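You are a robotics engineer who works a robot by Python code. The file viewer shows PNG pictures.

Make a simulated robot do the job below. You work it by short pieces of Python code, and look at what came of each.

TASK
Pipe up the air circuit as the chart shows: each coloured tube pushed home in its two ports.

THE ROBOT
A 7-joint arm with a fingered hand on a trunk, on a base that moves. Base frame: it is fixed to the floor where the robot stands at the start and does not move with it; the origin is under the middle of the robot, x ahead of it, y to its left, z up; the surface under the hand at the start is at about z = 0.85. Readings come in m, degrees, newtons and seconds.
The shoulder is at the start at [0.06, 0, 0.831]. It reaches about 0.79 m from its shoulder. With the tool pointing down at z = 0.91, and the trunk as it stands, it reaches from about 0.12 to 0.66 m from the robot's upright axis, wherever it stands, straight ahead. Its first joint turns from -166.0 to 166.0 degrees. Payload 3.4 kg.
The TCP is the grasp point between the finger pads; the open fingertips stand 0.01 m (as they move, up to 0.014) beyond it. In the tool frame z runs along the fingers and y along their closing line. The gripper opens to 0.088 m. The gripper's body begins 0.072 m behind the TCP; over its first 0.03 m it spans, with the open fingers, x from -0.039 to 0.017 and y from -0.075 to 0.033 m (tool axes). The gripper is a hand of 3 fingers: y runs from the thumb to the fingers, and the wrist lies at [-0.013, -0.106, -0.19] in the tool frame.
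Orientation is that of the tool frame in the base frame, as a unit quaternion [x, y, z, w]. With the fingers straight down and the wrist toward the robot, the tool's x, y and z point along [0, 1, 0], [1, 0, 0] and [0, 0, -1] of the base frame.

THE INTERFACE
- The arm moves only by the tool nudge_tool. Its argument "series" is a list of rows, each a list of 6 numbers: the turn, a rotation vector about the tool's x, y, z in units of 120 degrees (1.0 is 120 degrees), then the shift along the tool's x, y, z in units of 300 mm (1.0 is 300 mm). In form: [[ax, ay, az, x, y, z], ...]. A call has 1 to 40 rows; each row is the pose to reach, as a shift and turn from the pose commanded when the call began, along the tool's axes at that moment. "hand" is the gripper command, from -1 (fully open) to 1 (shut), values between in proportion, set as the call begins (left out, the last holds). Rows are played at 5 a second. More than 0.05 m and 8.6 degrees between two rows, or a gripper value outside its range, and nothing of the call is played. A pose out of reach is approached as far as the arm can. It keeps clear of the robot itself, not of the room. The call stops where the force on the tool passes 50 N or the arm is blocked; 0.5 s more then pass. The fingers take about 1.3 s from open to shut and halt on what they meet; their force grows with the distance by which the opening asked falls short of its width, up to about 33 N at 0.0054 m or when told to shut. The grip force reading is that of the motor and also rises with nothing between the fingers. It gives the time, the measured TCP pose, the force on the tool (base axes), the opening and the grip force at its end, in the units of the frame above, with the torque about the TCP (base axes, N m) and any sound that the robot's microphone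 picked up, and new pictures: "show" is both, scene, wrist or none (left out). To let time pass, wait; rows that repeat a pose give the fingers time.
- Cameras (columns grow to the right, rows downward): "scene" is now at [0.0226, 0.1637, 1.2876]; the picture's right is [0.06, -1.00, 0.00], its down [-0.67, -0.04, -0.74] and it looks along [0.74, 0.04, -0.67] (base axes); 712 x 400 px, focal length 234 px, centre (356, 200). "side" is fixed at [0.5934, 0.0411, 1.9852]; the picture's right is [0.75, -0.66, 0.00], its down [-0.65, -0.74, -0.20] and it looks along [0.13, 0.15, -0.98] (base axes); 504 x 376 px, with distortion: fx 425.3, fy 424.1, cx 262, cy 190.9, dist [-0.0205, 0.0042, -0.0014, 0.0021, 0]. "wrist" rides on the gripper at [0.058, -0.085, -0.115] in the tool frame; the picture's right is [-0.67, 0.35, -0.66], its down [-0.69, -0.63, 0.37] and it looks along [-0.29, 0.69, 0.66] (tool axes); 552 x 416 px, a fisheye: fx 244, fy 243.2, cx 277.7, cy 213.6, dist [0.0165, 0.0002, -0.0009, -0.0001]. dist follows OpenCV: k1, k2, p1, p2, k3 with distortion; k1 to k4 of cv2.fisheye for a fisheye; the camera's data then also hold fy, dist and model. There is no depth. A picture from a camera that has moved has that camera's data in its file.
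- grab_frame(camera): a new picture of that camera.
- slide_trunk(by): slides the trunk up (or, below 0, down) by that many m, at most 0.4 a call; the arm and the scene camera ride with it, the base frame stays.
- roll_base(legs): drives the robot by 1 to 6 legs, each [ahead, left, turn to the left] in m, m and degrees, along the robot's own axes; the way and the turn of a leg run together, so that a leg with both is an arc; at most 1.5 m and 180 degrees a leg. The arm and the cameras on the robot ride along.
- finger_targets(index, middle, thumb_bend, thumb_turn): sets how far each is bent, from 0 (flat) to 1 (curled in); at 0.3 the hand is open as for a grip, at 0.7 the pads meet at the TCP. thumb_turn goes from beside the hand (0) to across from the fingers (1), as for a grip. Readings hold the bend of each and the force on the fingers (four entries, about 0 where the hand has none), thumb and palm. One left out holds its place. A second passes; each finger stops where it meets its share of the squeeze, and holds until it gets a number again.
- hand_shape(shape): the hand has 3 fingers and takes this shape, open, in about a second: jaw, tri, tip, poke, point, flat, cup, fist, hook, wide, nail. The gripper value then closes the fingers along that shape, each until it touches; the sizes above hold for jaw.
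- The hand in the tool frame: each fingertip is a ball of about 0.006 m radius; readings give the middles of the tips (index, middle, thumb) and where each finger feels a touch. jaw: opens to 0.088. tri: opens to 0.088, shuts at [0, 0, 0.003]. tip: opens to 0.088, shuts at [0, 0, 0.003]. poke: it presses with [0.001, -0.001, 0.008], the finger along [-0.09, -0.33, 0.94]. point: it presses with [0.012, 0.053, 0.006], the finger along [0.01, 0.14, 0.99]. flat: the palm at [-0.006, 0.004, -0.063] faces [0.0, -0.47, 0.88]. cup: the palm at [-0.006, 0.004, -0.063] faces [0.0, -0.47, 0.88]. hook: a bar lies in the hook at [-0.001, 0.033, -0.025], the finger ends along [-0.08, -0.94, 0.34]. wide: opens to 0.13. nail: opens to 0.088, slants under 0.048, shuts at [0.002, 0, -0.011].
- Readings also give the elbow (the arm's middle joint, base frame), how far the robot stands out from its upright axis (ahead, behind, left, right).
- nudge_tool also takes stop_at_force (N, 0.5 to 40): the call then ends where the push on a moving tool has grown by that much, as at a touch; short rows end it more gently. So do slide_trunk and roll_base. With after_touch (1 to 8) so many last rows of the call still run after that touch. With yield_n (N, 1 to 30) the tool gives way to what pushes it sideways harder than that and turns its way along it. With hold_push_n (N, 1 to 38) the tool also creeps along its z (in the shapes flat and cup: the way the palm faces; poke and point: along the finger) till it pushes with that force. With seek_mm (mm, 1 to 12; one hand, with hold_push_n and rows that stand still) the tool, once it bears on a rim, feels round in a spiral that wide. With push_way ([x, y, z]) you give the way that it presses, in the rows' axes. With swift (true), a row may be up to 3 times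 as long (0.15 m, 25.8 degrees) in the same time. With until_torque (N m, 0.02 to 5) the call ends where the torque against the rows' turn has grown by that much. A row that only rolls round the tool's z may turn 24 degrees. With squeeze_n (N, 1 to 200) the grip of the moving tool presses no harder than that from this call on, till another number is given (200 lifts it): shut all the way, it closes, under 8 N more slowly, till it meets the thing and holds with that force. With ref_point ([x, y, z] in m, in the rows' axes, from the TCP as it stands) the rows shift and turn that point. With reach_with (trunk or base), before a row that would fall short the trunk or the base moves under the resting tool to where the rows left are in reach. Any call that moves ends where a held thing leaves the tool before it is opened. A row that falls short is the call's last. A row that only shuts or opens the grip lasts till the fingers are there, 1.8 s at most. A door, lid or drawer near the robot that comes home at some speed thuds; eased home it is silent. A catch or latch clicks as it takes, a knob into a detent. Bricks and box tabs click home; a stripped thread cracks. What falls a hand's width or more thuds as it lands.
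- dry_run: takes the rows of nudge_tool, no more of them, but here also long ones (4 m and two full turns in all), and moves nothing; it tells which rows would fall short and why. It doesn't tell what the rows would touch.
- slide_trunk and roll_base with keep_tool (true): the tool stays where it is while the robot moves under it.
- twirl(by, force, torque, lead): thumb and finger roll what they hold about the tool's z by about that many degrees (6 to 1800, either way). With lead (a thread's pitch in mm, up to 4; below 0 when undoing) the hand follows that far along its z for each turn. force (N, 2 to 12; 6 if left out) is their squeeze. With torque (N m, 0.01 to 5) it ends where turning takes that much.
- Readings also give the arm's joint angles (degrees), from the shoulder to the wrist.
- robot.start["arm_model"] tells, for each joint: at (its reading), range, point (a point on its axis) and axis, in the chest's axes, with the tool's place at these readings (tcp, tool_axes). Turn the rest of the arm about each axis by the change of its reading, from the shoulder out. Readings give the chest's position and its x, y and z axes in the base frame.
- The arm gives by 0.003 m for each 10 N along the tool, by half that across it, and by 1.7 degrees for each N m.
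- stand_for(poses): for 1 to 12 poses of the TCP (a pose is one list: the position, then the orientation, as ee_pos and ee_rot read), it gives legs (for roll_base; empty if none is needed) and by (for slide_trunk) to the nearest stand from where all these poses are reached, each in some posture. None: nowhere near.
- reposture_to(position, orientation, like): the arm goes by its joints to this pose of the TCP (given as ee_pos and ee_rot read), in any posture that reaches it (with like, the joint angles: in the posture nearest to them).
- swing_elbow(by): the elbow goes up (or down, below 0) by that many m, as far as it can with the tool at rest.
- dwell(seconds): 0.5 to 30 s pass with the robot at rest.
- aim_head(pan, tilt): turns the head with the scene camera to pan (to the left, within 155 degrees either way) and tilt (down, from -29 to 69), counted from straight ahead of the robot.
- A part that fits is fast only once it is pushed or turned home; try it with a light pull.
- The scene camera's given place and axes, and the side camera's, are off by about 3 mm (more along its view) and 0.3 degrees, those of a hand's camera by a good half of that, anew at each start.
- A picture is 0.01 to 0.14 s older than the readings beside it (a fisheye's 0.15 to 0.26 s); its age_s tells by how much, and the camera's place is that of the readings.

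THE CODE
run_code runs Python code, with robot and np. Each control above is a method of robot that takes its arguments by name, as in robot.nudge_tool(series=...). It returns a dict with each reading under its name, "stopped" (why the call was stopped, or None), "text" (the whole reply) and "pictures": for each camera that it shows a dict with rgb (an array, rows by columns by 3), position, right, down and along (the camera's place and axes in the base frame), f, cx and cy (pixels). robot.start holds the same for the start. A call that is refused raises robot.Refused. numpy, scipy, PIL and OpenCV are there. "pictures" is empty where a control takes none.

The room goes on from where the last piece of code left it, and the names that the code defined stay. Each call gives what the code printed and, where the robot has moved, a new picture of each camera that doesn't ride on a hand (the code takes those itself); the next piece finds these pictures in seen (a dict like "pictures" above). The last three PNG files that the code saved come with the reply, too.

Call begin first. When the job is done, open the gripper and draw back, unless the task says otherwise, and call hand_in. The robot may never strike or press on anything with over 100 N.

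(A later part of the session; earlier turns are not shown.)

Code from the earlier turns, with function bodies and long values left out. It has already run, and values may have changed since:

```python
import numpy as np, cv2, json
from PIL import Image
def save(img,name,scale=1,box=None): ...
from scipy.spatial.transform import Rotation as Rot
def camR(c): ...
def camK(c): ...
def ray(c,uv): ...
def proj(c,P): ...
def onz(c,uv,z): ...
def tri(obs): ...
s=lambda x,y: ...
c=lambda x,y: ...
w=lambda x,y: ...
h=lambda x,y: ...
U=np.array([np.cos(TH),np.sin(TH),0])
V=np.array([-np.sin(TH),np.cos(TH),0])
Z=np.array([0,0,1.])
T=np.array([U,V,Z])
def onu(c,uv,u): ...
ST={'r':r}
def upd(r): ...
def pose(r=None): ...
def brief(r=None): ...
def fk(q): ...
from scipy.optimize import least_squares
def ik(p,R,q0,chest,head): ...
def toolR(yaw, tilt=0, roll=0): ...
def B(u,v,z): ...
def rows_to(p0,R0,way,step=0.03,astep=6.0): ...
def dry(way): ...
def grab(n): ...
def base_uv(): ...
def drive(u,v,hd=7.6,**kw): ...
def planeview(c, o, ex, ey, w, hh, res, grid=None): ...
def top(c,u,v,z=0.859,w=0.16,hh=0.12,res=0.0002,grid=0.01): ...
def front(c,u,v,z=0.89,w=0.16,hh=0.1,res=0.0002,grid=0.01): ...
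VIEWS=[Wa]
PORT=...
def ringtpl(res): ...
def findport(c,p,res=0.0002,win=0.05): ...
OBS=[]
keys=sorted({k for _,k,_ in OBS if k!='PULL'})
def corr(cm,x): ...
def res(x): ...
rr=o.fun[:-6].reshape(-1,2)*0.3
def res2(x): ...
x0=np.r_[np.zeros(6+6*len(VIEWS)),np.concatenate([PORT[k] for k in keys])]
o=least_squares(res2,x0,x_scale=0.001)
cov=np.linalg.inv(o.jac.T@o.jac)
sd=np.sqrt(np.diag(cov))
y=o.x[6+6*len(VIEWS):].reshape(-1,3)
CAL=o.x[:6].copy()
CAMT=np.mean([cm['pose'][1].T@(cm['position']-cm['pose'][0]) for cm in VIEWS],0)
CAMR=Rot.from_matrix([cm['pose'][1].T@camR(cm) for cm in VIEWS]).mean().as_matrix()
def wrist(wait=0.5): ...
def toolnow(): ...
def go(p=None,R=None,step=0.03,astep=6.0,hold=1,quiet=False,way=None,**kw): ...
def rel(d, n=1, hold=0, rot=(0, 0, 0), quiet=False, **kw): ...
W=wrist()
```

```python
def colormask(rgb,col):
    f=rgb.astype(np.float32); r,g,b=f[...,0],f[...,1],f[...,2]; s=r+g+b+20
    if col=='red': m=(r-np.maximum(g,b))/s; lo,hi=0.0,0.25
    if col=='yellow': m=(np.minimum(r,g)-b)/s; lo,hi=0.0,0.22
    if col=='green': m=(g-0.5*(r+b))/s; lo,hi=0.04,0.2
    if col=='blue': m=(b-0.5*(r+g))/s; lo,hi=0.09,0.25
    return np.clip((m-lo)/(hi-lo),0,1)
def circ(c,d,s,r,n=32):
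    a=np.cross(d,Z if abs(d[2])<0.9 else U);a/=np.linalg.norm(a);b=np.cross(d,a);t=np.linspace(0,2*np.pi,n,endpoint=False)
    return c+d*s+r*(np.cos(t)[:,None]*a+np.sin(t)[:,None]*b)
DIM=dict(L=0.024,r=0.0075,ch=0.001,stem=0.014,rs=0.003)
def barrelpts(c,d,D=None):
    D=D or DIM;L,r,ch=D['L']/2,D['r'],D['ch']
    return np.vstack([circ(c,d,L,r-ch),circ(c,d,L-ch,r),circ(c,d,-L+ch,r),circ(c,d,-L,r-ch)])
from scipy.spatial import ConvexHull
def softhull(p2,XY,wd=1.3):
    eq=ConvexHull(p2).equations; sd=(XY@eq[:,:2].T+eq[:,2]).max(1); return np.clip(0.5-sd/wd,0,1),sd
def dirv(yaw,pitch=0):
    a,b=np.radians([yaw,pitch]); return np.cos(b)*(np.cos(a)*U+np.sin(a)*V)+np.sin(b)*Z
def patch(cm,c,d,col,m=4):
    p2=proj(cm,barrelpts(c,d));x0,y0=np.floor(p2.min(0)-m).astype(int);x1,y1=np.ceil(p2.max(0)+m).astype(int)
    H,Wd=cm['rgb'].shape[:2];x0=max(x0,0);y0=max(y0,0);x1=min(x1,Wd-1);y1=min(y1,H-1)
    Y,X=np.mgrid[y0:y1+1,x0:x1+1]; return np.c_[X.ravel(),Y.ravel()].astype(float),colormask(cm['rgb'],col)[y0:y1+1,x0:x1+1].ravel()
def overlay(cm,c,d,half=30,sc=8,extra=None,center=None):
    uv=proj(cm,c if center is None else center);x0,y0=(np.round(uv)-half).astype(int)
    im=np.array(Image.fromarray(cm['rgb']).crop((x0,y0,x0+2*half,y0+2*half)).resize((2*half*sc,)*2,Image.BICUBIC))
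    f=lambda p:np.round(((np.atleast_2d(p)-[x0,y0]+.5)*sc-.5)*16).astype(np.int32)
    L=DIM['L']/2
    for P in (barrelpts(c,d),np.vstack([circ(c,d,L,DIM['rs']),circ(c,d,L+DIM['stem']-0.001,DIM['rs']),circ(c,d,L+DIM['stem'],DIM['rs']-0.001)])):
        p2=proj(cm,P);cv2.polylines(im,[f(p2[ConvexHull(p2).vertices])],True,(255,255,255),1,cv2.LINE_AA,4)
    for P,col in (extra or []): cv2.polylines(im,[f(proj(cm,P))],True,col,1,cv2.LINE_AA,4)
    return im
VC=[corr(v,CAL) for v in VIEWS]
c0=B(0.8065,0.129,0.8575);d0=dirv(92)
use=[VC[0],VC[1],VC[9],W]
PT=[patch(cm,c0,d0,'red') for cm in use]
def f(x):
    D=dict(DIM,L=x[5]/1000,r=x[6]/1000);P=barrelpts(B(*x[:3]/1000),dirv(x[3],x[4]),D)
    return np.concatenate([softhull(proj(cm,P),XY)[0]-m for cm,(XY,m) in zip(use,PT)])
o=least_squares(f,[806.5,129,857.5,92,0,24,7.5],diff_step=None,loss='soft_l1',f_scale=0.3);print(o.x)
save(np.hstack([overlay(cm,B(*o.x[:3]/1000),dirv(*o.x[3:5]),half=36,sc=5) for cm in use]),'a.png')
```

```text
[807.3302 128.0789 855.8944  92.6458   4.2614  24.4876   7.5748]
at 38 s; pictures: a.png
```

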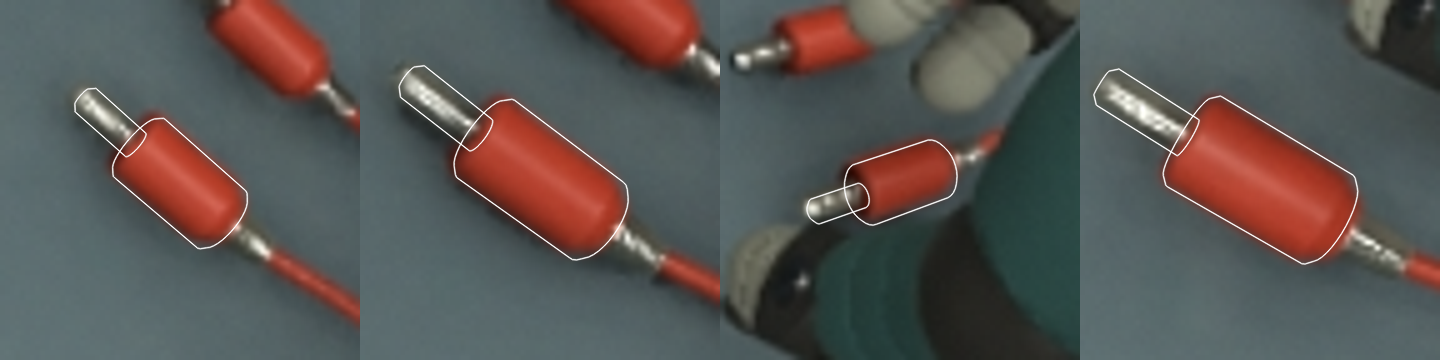

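```python
DIM.update(L=0.0245,stem=0.0145)
go(B(0.8468,0.1285,0.870),toolR(91,15),step=0.015)
r=rel([0,0,-0.012],n=12,stop_at_force=2.0)
print(r['text']); print(T@toolnow()[0])
W=wrist(); save(overlay(W,B(0.8468,0.129,0.8567),dirv(91),half=60,sc=7),'a.png')
```

```text
t 39.4 uvz [0.8472 0.1278 0.8682] F [-0.4 -0.1  0.5] M [ 0.01 -0.01  0.01] w 0.0306 gf 0.0 q [-8.4, 38.5, 3.6, 93.9, 23.7, 9.5, -7.6] stop None
   extra {"joints allow a turn about the tool's z of": [90.0, -100.0]}
   err mm [ 0.6 -0.6 -0.9] deg [-0.04  0.14 -0.08]
t 41.8 uvz [0.8474 0.1288 0.8634] F [ 0.5 -0.4  2.2] M [-0.01 -0.03  0.01] w 0.0301 gf 0.0 q [-7.8, 39.5, 4.3, 93.7, 23.7, 8.5, -8.0] stop stopped in row 9: the force on the tool changed by as much as was asked; the commanded pose now lies on the row's line, as far along as the tool got
   extra {'touch': [None, [-0.0134, 0.0204, 0.0101], None], "joints allow a turn about the tool's z of": [90.0, -100.0], 'stopped in row 9': "the force on the tool changed by as much as was asked; the commanded pose now lies on the row's line, as far along as the tool got"}
time: 41.8
ee_pos: [0.8229, 0.2397, 0.8634]
ee_rot: [0.647, 0.752, 0.085, -0.099]
contact_force: [0.5, -0.3, 2.2]
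moment: [-0.01, -0.03, 0.01]
grip_width: 0.0301
grip_force: 0.0
shape: jaw
bend: [0.56, 0.56, 0.57, 1.0]
finger forces: [0.1, 2.5, 0.0, 0.0, 0.0, 0.1]
fingertips: [[0.005, 0.0212, 0.0029], [-0.0089, 0.0208, 0.0028], [-0.0002, -0.0222, 0.004]]
touch: [-, [-0.0134, 0.0204, 0.0101], -]
joint angles: [-7.8, 39.5, 4.3, 93.7, 23.7, 8.5, -8.0]
elbow: [0.493, 0.0717, 1.2294]
joints allow a turn about the tool's z of: [90.0, -100.0]
trunk travel left (down, up): [-0.524, 0.066]
robot x, y, heading: [0.2512, 0.0142, 7.8]
stands out: [0.65, 0.277, 0.276, 0.265]
chest position: [0.2508, 0.0133, 1.0513]
chest axes: [[0.9911, 0.1329, 0.0002], [-0.1329, 0.9911, -0.0007], [-0.0003, 0.0007, 1.0]]
head pan, tilt: [-10.1, 48.0]
stopped in row 9: the force on the tool changed by as much as was asked; the commanded pose now lies on the row's line, as far along as the tool got
[0.8484 0.1286 0.8636]
at 42 s; pictures: scene, side, a.png
```

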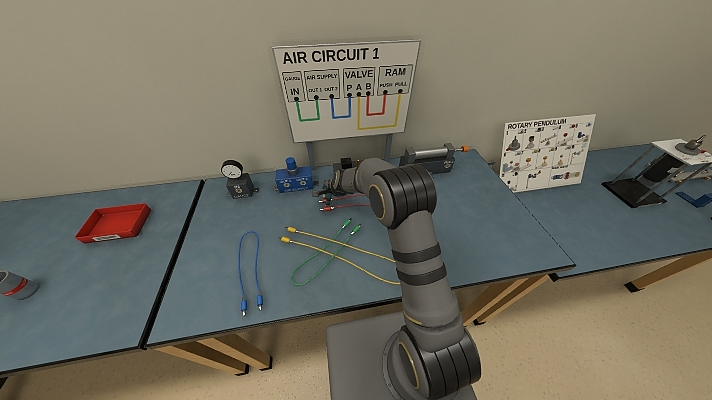

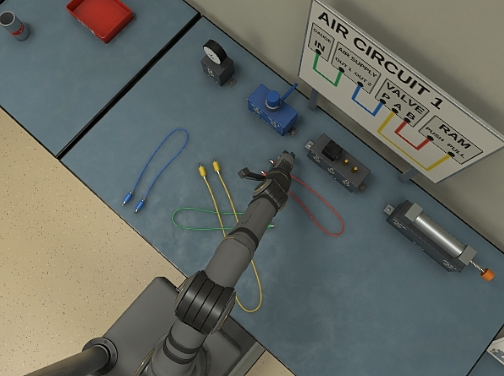

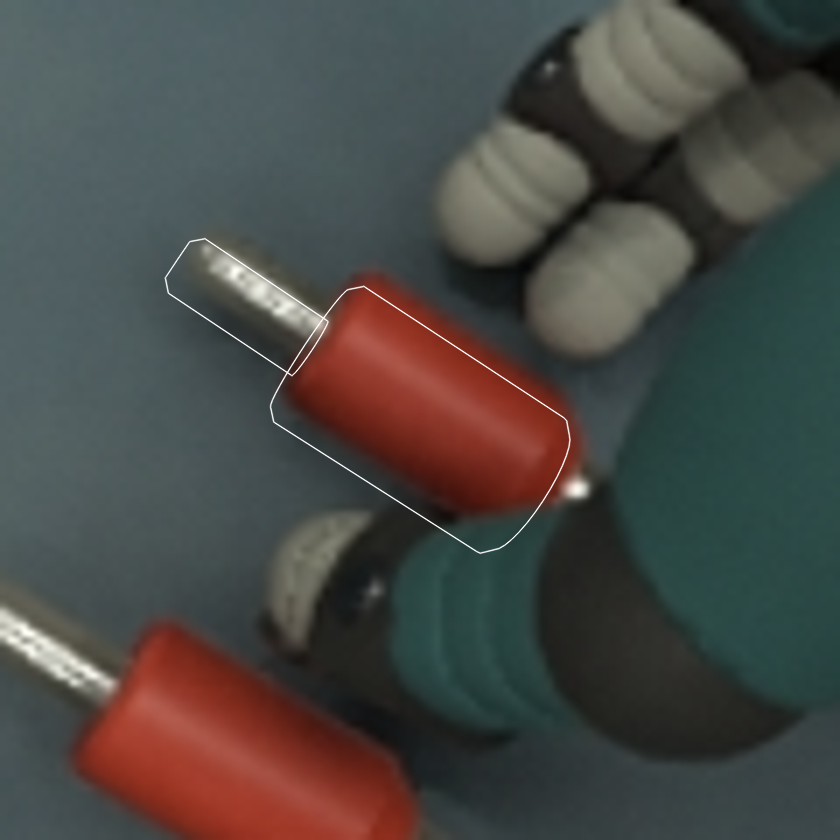

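```python
def fitplug(cm,col,u,v,yaw,z=0.8575,occ=None,fixyaw=False):
    x=np.array([u*1000,v*1000,yaw],float)
    for it in range(3):
        XY,m=patch(cm,B(x[0]/1000,x[1]/1000,z),dirv(x[2]),col,m=8 if it==0 else 4)
        wt=np.ones(len(m))
        if occ is not None: wt=1.0-occ[XY[:,1].astype(int),XY[:,0].astype(int)]
        f=lambda y:np.r_[(softhull(proj(cm,barrelpts(B(y[0]/1000,y[1]/1000,z),dirv(y[2]))),XY,6 if it==0 else 1.3)[0]-m)*wt,(y[2]-yaw)*(10 if fixyaw else 0.02)]
        x=least_squares(f,x,loss='soft_l1',f_scale=0.3).x
    return x[0]/1000,x[1]/1000,x[2]
occ=np.zeros((416,552),np.float32)
cv2.fillPoly(occ,[np.array([[236,280],[243,272],[262,271],[286,268],[290,245],[310,222],[400,200],[400,330],[260,315]])],1)
print(fitplug(W,'red',0.8468,0.129,91,occ=occ), T@W['tool'][0], T@W['pose'][0])
u,v,yw=fitplug(W,'red',0.8468,0.129,91,occ=occ)
p,R=W['tool']; print('in tool',R.T@(B(u,v,0.8575)-p))
save(overlay(W,B(u,v,0.8575),dirv(yw),half=60,sc=7),'a.png')
```

```text
(np.float64(0.8485648031937963), np.float64(0.12872188409935162), np.float64(90.62172877063472)) [0.8486 0.1284 0.8636] [0.8471 0.1287 0.8634]
in tool [-0.0013 -0.      0.006 ]
at 42 s; pictures: a.png
```

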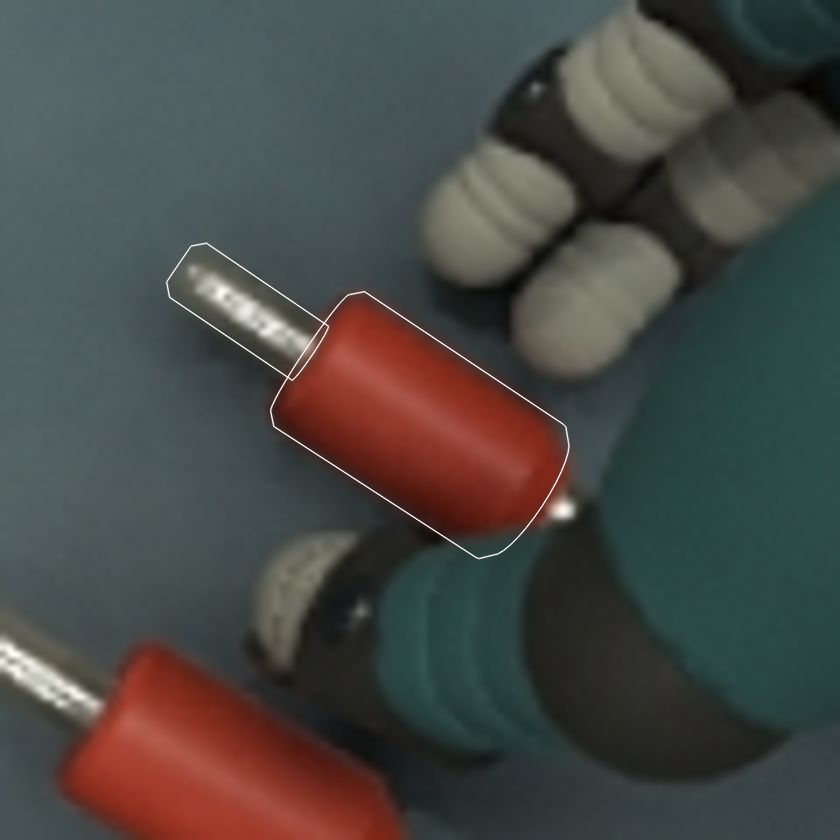

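```python
rel([0,0,0.0004],n=1,quiet=True)
r=rel([0,0,0],n=1,hold=6,hand=1,squeeze_n=20)
print(r['text'])
W1=wrist(); p,R=W1['tool']; 
pc=np.array([-0.0013,0,0.0063]); dt=np.array([np.cos(np.radians(15)),0,np.sin(np.radians(15))])
a=overlay(W1,p+R@pc,R@dt,half=50,sc=7)
save(a,'a.png')
```

```text
t 44.8 uvz [0.8468 0.1283 0.8635] F [-1.1  0.1  1.1] M [0.02 0.01 0.04] w 0.0087 gf 20.1 q [-7.7, 39.4, 4.4, 93.9, 23.7, 8.5, -8.0] stop None
   extra {'mean force': [-0.06, 0.15, 1.56], 'touch': [[0.0046, 0.0081, 0.0043], [-0.0086, 0.0075, 0.003], [0.0, -0.0059, 0.0032]], "joints allow a turn about the tool's z of": [90.0, -100.0]}
time: 44.8
ee_pos: [0.8224, 0.2392, 0.8635]
ee_rot: [0.646, 0.752, 0.085, -0.099]
contact_force: [-1.1, 0.0, 1.1]
mean force: [-0.06, 0.15, 1.56]
moment: [0.02, 0.01, 0.04]
grip_width: 0.0087
grip_force: 20.1
shape: jaw
bend: [0.66, 0.65, 0.67, 1.0]
finger forces: [11.4, 7.5, 0.0, 0.1, 19.4, 0.1]
fingertips: [[0.004, 0.0112, 0.0034], [-0.0085, 0.0111, 0.0033], [0.0007, -0.0091, 0.0021]]
touch: [[0.0046, 0.0081, 0.0043], [-0.0086, 0.0075, 0.003], [0.0, -0.0059, 0.0032]]
joint angles: [-7.7, 39.4, 4.4, 93.9, 23.7, 8.5, -8.0]
elbow: [0.4933, 0.0736, 1.2291]
joints allow a turn about the tool's z of: [90.0, -100.0]
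trunk travel left (down, up): [-0.524, 0.066]
robot x, y, heading: [0.2512, 0.0142, 7.8]
stands out: [0.643, 0.277, 0.276, 0.265]
chest position: [0.2508, 0.0133, 1.0513]
chest axes: [[0.9911, 0.1329, 0.0002], [-0.1329, 0.9911, -0.0007], [-0.0003, 0.0006, 1.0]]
head pan, tilt: [-10.1, 48.0]
at 45 s; pictures: scene, side, a.png
```

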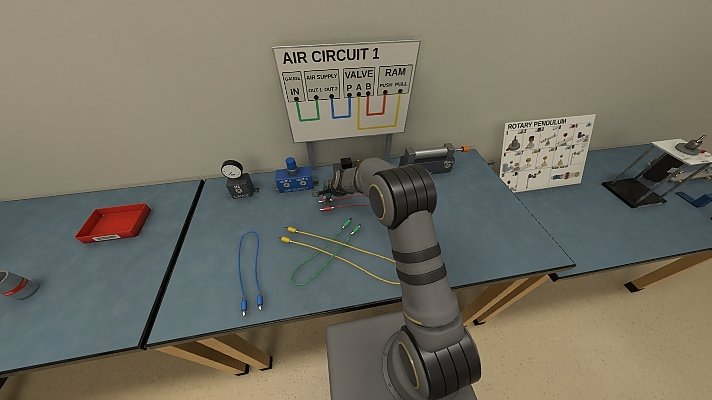

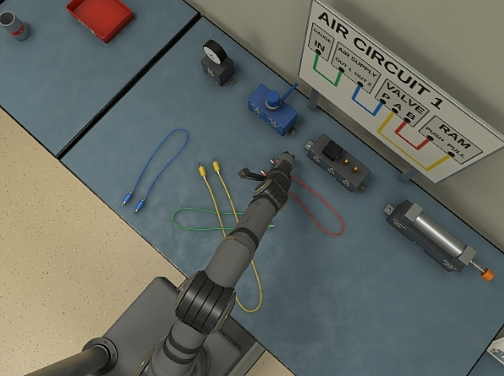

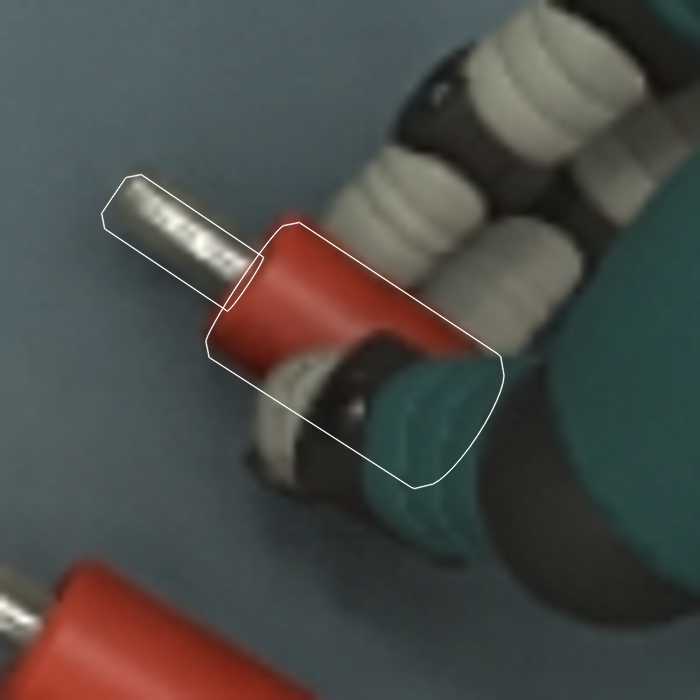

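```python
r=rel([0,0,0.04],n=6,hold=1)
print(r['fingertips'],r['finger forces'])
W2=wrist(); p,R=W2['tool']; pc=np.array([-0.0013,0.001,0.0063])
save(np.hstack([overlay(cm,cm['tool'][0]+cm['tool'][1]@pc,cm['tool'][1]@dt,half=45,sc=7) for cm in (W1,W2)]),'a.png')
save(W2['rgb'],'b.png',2)
```

```text
t 47.0 uvz [0.8452 0.1286 0.9031] F [-0.1  0.  -0.5] M [ 0.02 -0.03  0.02] w 0.0087 gf 20.0 q [-10.9, 34.1, 0.3, 93.8, 22.7, 13.9, -5.0] stop None
   extra {'touch': [[0.004, 0.0085, 0.0042], [-0.0079, 0.0076, 0.0031], [0.0003, -0.0056, 0.0037]], "joints allow a turn about the tool's z of": [90.0, -100.0]}
[[0.004, 0.0112, 0.0034], [-0.0085, 0.0111, 0.0033], [0.0007, -0.0091, 0.0021]] [11.2, 7.7, 0.1, 0.0, 18.3, 0.0]
at 48 s; pictures: scene, side, a.png, b.png
```

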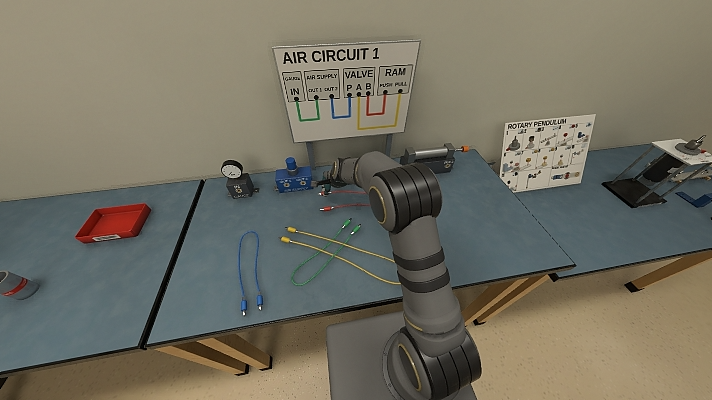

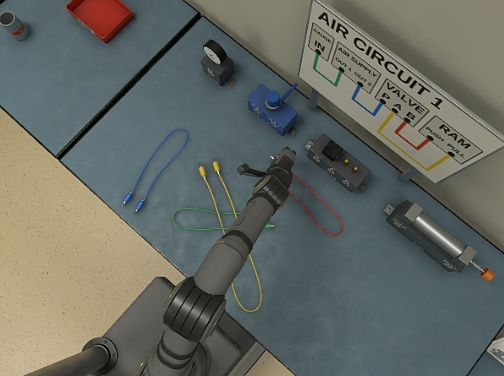

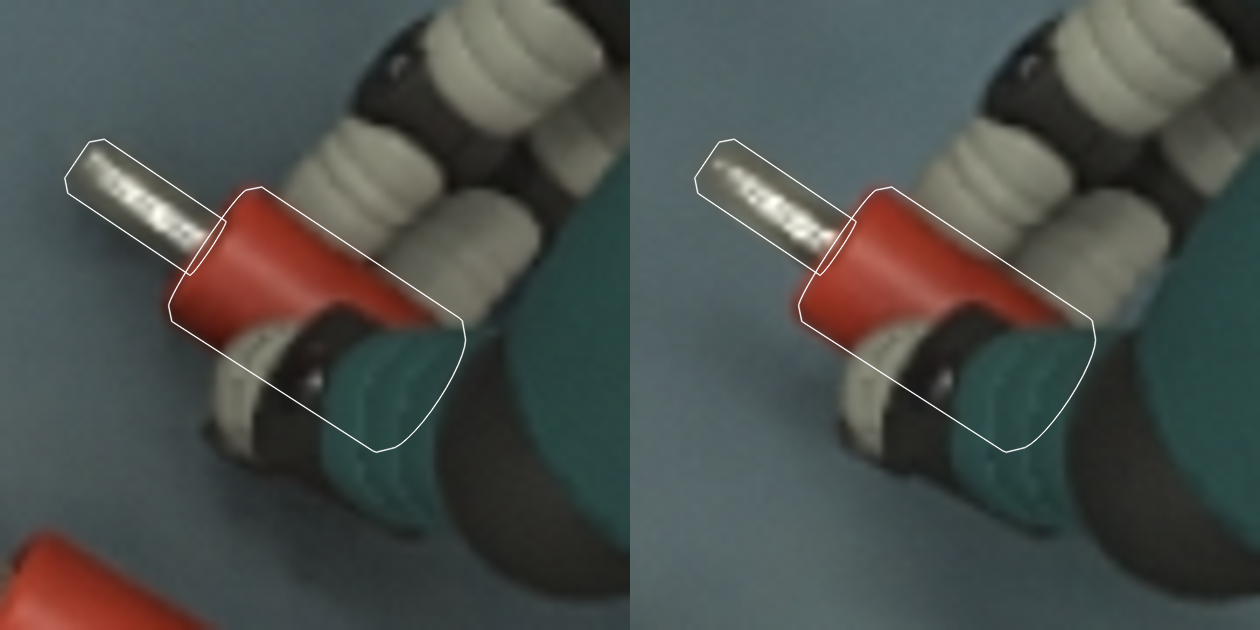

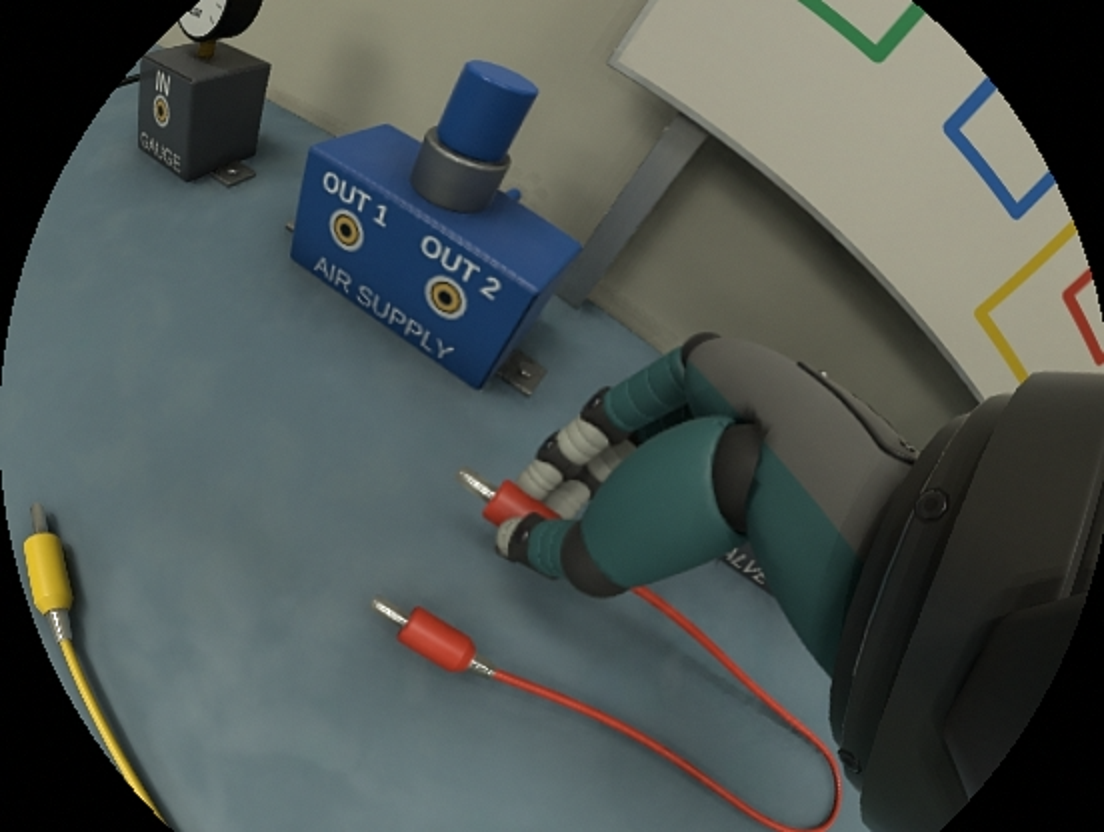

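```python
way=[(B(0.845,0.10,0.95),toolR(75,15)),(B(0.85,0.02,0.98),toolR(40,15))]
print(dry(way))
go(way=way,step=0.015,astep=4)
Sm=grab('side'); save(Sm['rgb'],'a.png',3,(150,100,450,330))
way=[(B(0.855,-0.11,0.96),toolR(10,15)),(B(0.858,-0.2137,0.90),toolR(0,15))]
print(dry(way))
go(way=way,step=0.015,astep=4)
W=wrist(); save(W['rgb'],'b.png',2)
save(grab('side')['rgb'],'c.png',3,(150,100,450,330))
```

```text
every row is in reach
fingertips at the last pose, as now bent (base frame): [[0.853, 0.128, 0.977], [0.845, 0.12, 0.974], [0.836, 0.139, 0.978]]
t 50.2 uvz [0.8483 0.0505 0.968 ] F [-0.3 -0.3 -0.2] M [0.01 0.01 0.  ] w 0.0 gf 5.8 q [-48.7, 32.6, -47.7, 95.6, 9.5, 25.8, 48.4] stop stopped in row 12: the held thing left the tool; the commanded pose is now the measured one
   extra {"joints allow a turn about the tool's z of": [80.0, -150.0], 'stopped in row 12': 'the held thing left the tool; the commanded pose is now the measured one'}
   err mm [ -2.6  29.9 -12. ] deg [ 0.12 -0.06 12.85]
every row is in reach
fingertips at the last pose, as now bent (base frame): [[0.885, -0.103, 0.898], [0.872, -0.102, 0.894], [0.879, -0.095, 0.897]]
t 54.6 uvz [ 0.8601 -0.2123  0.8986] F [ 0.1 -0.8 -0.1] M [-0.02 -0.05  0.01] w 0.0 gf 20.3 q [-22.9, 60.8, -56.7, 74.3, 17.7, 41.9, 78.1] stop None
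   extra {"joints allow a turn about the tool's z of": [40.0, -160.0]}
   err mm [ 2.   1.4 -0.7] deg [0.16 0.13 0.59]
at 55 s; pictures: scene, side, a.png, b.png, c.png
```

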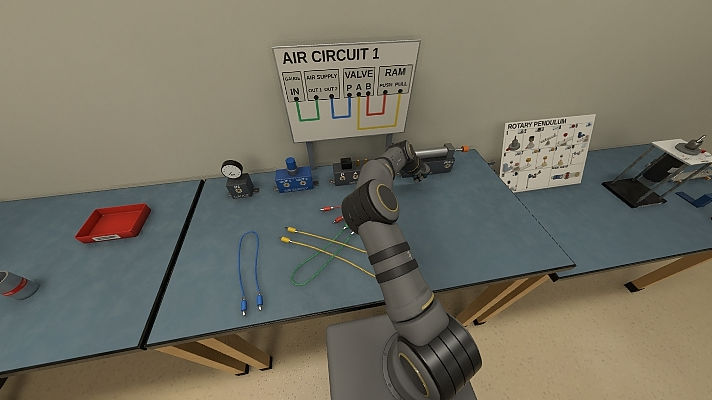

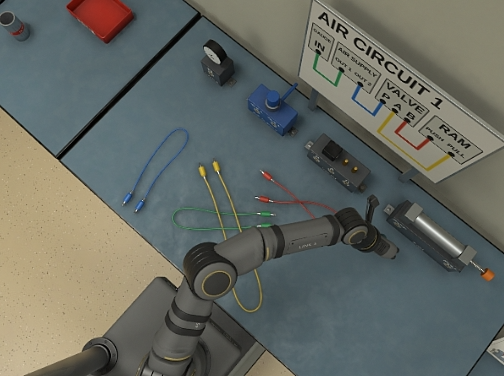

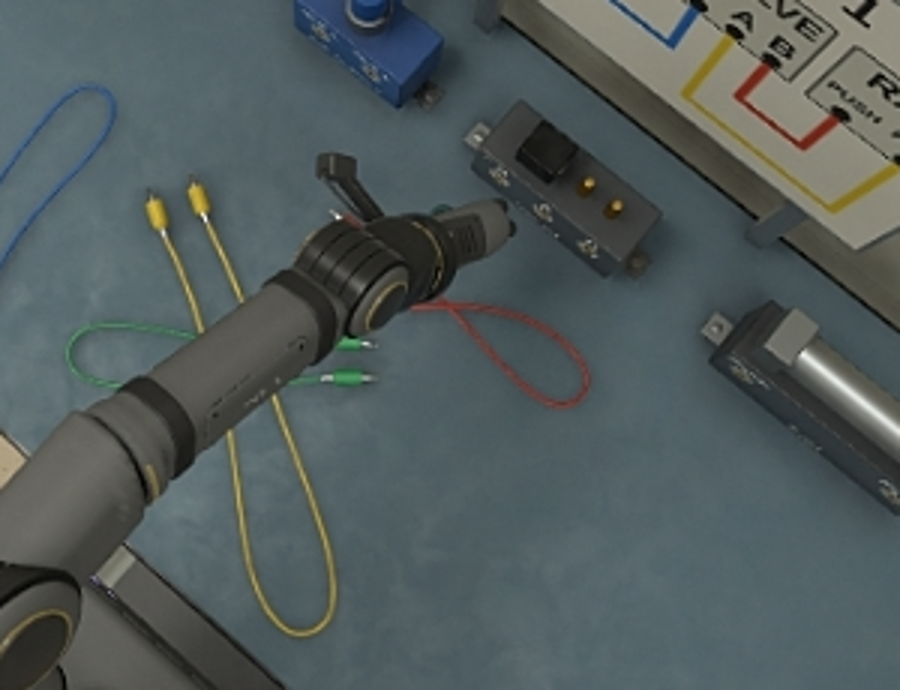

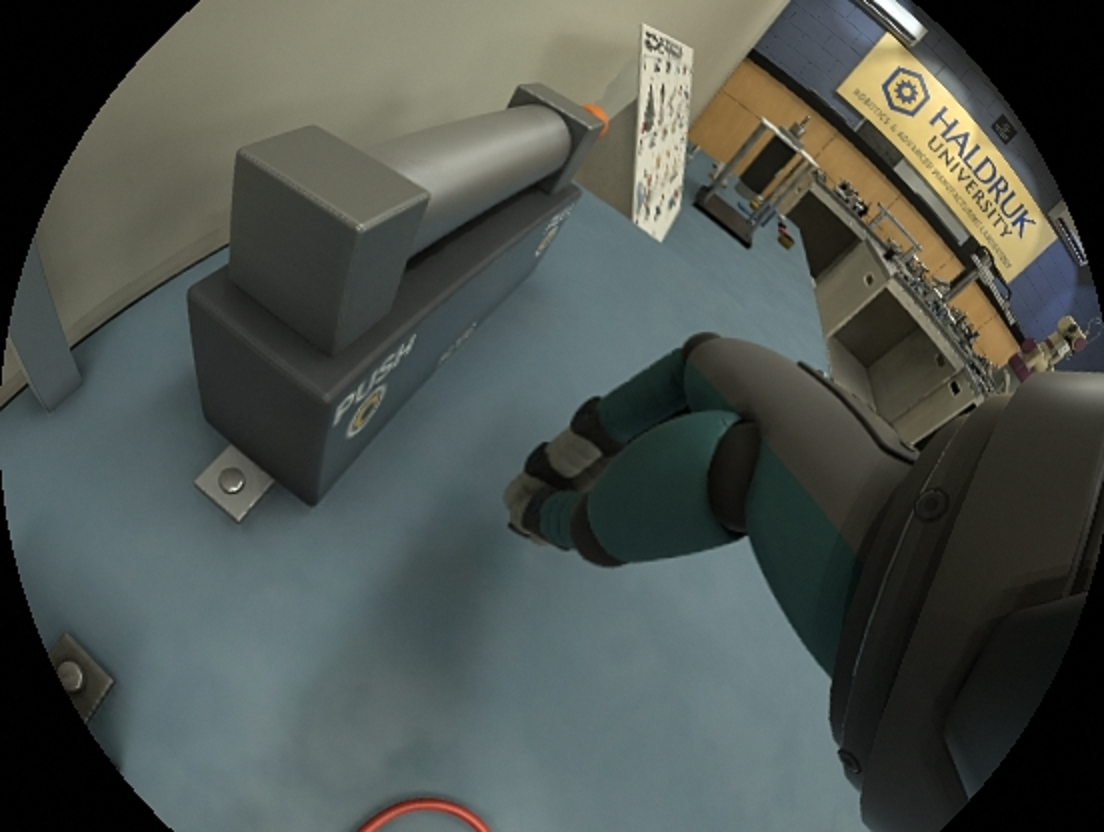

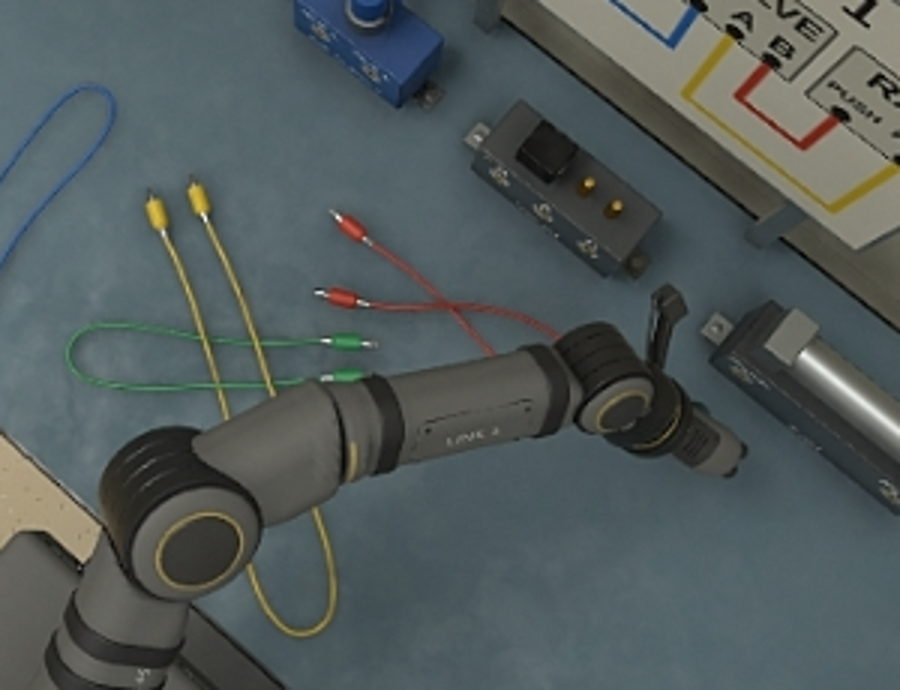

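```python
_go=go
class Stop(Exception): pass
def gos(*a,**k):
    r=_go(*a,**k)
    if r['stopped']: raise Stop(r['stopped'])
    return r
gos(B(0.80,-0.2,0.96),toolR(10,10),hand=0.3)
ims=[]
for sh in ('tri','tip','nail','jaw'):
    r=upd(robot.hand_shape(shape=sh))
    row=[]
    for hv in (0.3,0.7):
        r=rel([0,0,0],hold=5,hand=hv,quiet=True); print(sh,hv,r['grip_width'],r['bend'],r['fingertips'])
        cm=wrist(); row.append(np.array(Image.fromarray(cm['rgb']).crop((215,170,375,330)).resize((400,400),Image.BICUBIC)))
    ims.append(np.vstack(row))
save(np.hstack(ims),'a.png')
```

```text
t 56.6 uvz [ 0.8    -0.198   0.9604] F [ 0.6  0.1 -0.6] M [-0.03 -0.04 -0.03] w 0.0299 gf 0.1 q [-33.6, 42.8, -61.8, 92.8, 10.2, 38.9, 65.0] stop None
   extra {"joints allow a turn about the tool's z of": [70.0, -50.0]}
   err mm [-0.6  1.3  0. ] deg [ 0.06 -0.05 -0.11]
tri 0.3 0.0298 [0.57, 0.56, 0.57, 1.0] [[0.007, 0.0207, 0.0033], [-0.007, 0.0219, 0.0031], [0.0002, -0.022, 0.0035]]
tri 0.7 0.0121 [0.63, 0.64, 0.64, 1.0] [[0.0071, 0.0118, 0.0036], [-0.007, 0.0128, 0.0031], [0.0006, -0.0134, 0.0027]]
tip 0.3 0.0304 [0.56, 0.93, 0.57, 1.0] [[0.0, 0.0212, 0.0031], [-0.007, -0.0024, -0.0381], [0.0, -0.0223, 0.0025]]
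tip 0.7 0.0129 [0.63, 0.93, 0.65, 1.0] [[0.0013, 0.0134, 0.0035], [-0.0068, -0.0034, -0.0395], [0.0006, -0.0128, 0.0035]]
nail 0.3 0.0316 [0.66, 0.93, 0.46, 1.0] [[0.0005, 0.0212, -0.0108], [-0.0069, -0.0031, -0.0386], [0.0003, -0.022, -0.0121]]
nail 0.7 0.0133 [0.72, 0.93, 0.5, 1.0] [[0.002, 0.0128, -0.01], [-0.0074, -0.0025, -0.0394], [0.0017, -0.0128, -0.0126]]
jaw 0.3 0.0319 [0.57, 0.56, 0.55, 1.0] [[0.0061, 0.0211, 0.0031], [-0.0088, 0.0211, 0.0024], [0.0003, -0.0221, 0.0023]]
jaw 0.7 0.0138 [0.64, 0.64, 0.64, 1.0] [[0.0052, 0.0114, 0.0026], [-0.0092, 0.0123, 0.0023], [0.0004, -0.0131, 0.0025]]
at 82 s; pictures: scene, side, a.png
```

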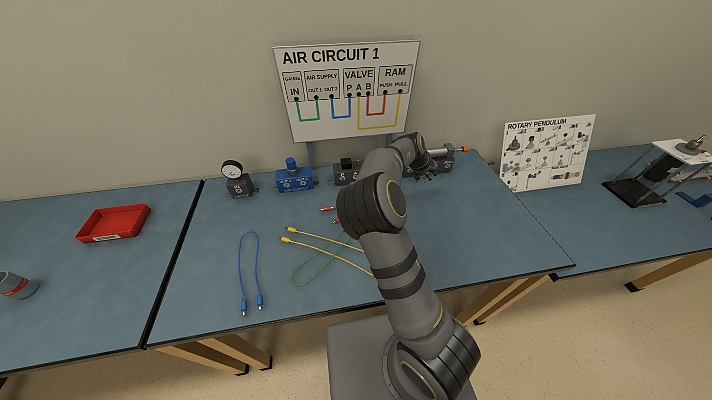

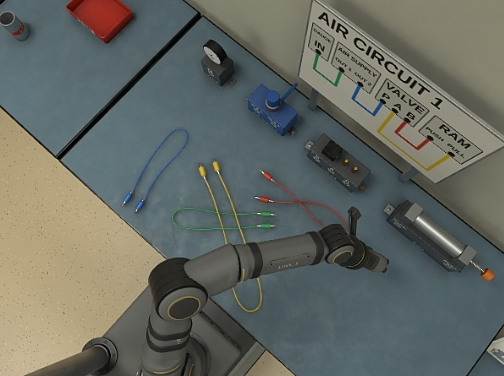

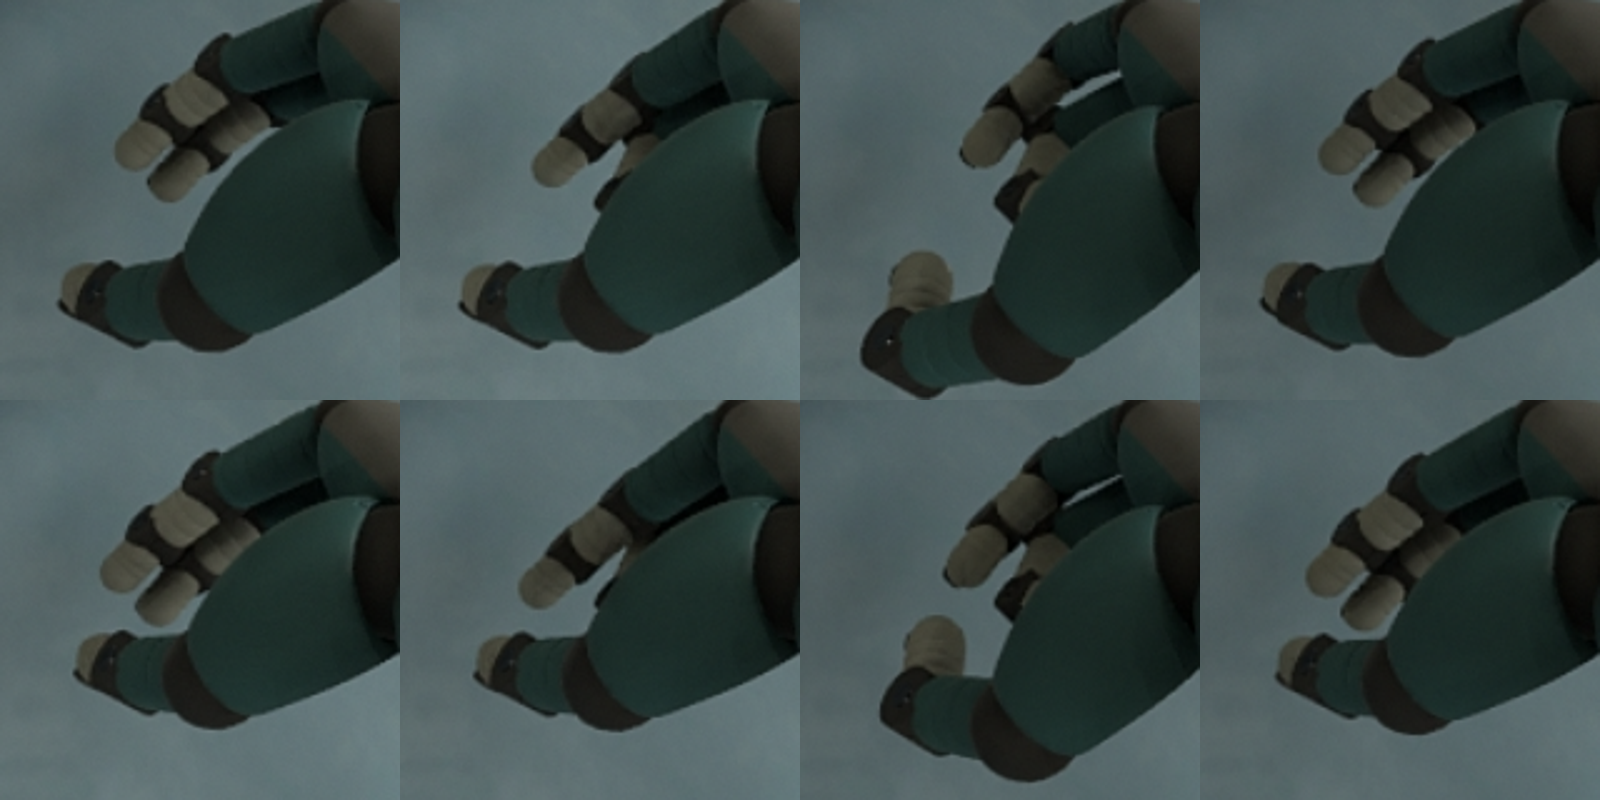

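```python
upd(robot.hand_shape(shape='tri'))
Sn=grab('side')
def sidept(x,y,z=0.8575,S=None,box=(150,100),sc=3): return T@onz(S or Sn,(box[0]+(x+.5)/sc-.5,box[1]+(y+.5)/sc-.5),z)
a,b=sidept(315,291),sidept(368,303); print(sidept(343,297),np.degrees(np.arctan2(*(a-b)[1::-1])))
print('r1',sidept(351,228),'g1',sidept(348,342))
pp=sidept(343,297); yw=np.degrees(np.arctan2(*(a-b)[1::-1]))
gos(B(pp[0],pp[1],0.96),toolR(yw,8),hand=0.3)
gos(B(pp[0]-0.012,pp[1]-0.02,0.90),toolR(yw,8))
W=wrist(); save(W['rgb'],'a.png',2); save(top(W,pp[0],pp[1],0.8575),'b.png')
```

```text
[0.7577 0.0983 0.8575] 118.11072457646617
r1 [0.8108 0.1349 0.8575] g1 [0.7297 0.068  0.8575]
t 87.6 uvz [0.7585 0.0972 0.9593] F [ 0.1 -0.4  0.1] M [ 0.04 -0.02  0.02] w 0.0295 gf 0.0 q [-4.0, 15.1, 1.3, 109.6, 42.5, 29.4, -53.4] stop None
   extra {"joints allow a turn about the tool's z of": [10.0, -120.0]}
   err mm [ 0.3 -0.4 -0.8] deg [-0.22 -0.09  0.25]
t 88.7 uvz [0.744  0.0772 0.9003] F [-0.5 -0.3 -0.4] M [ 0.01 -0.   -0.01] w 0.0295 gf 0.1 q [4.4, 19.7, 7.1, 116.1, 57.2, 22.7, -73.2] stop None
   extra {"joints allow a turn about the tool's z of": [20.0, -160.0]}
   err mm [ 0.3 -2.4  1.2] deg [-0.23  0.02 -0.2 ]
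at 89 s; pictures: scene, side, a.png, b.png
```

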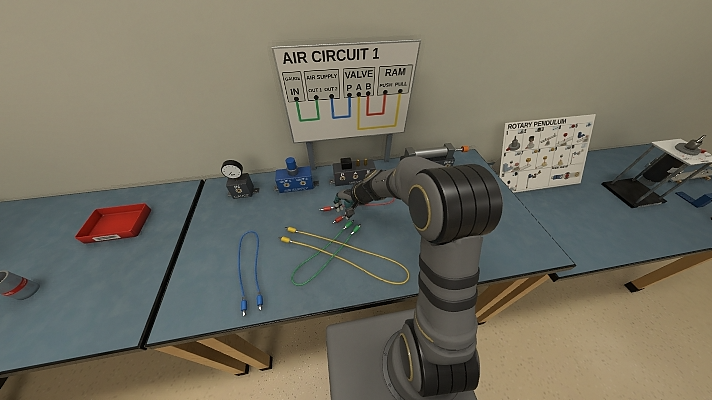

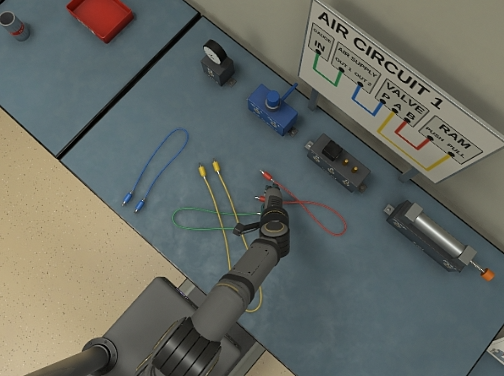

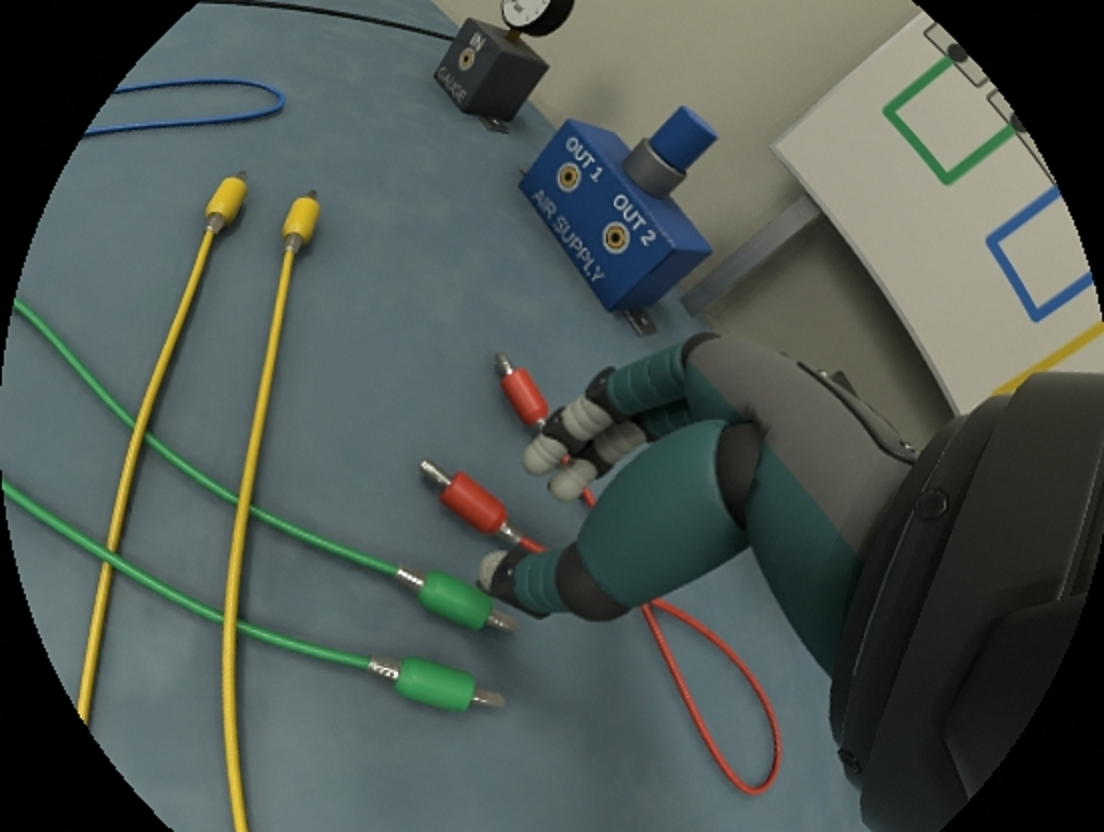

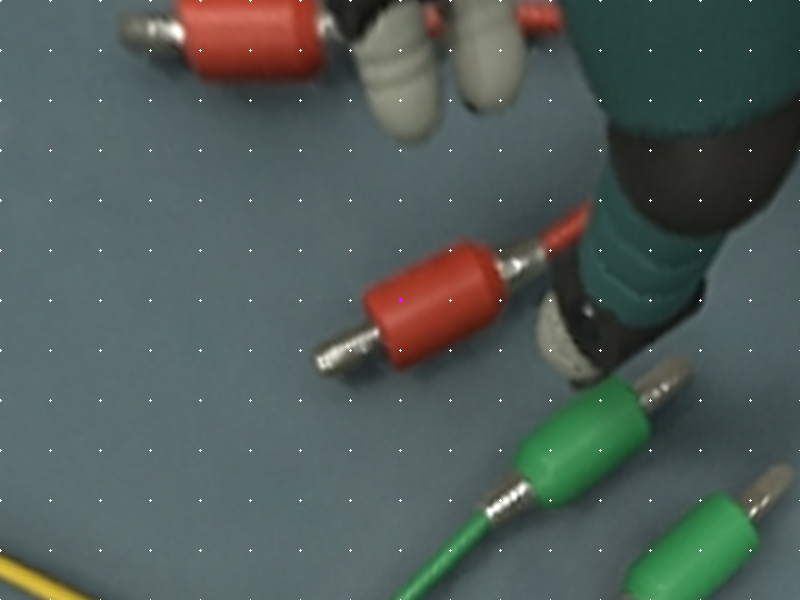

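```python
def hv(wd): return 1-2*wd/0.088
occ=np.zeros((416,552),np.float32)
cv2.fillPoly(occ,[np.array([[238,278],[246,268],[262,268],[286,264],[290,245],[310,222],[400,200],[400,330],[260,315]])],1)
def straddle(col,u,v,yw,tilt=9,roll=-2,wd=0.024,back=0.0025,zt=0.8575):
    R=toolR(yw,tilt,roll); tgt=lambda u,v,yw,z: B(u,v,z)-dirv(yw)*back
    gos(tgt(u,v,yw,0.885),R,step=0.015,hand=hv(wd),quiet=True)
    gos(tgt(u,v,yw,0.869),R,step=0.008,quiet=True,stop_at_force=4)
    cm=wrist(); u,v,y2=fitplug(cm,col,u,v,yw,z=zt,occ=occ)
    p,Rt=cm['tool']; d=T@(tgt(u,v,yw,p[2])-p)
    print('plug',round(u,4),round(v,4),round(y2,1),'shift',d*1000,'z',p[2])
    return cm,(u,v,y2),d
u,v,yw=fitplug(W,'red',0.757,0.0915,117); print(u,v,yw)
cm,pl,d=straddle('red',u,v,yw)
save(overlay(cm,B(pl[0],pl[1],0.8575),dirv(pl[2]),half=60,sc=6),'a.png')
```

```text
0.7567167139624018 0.09140740797533983 118.03805729057382
plug 0.7554 0.092 117.0 shift [-1.9681 -0.0659  0.    ] z 0.8686546281301792
at 92 s; pictures: scene, side, a.png
```

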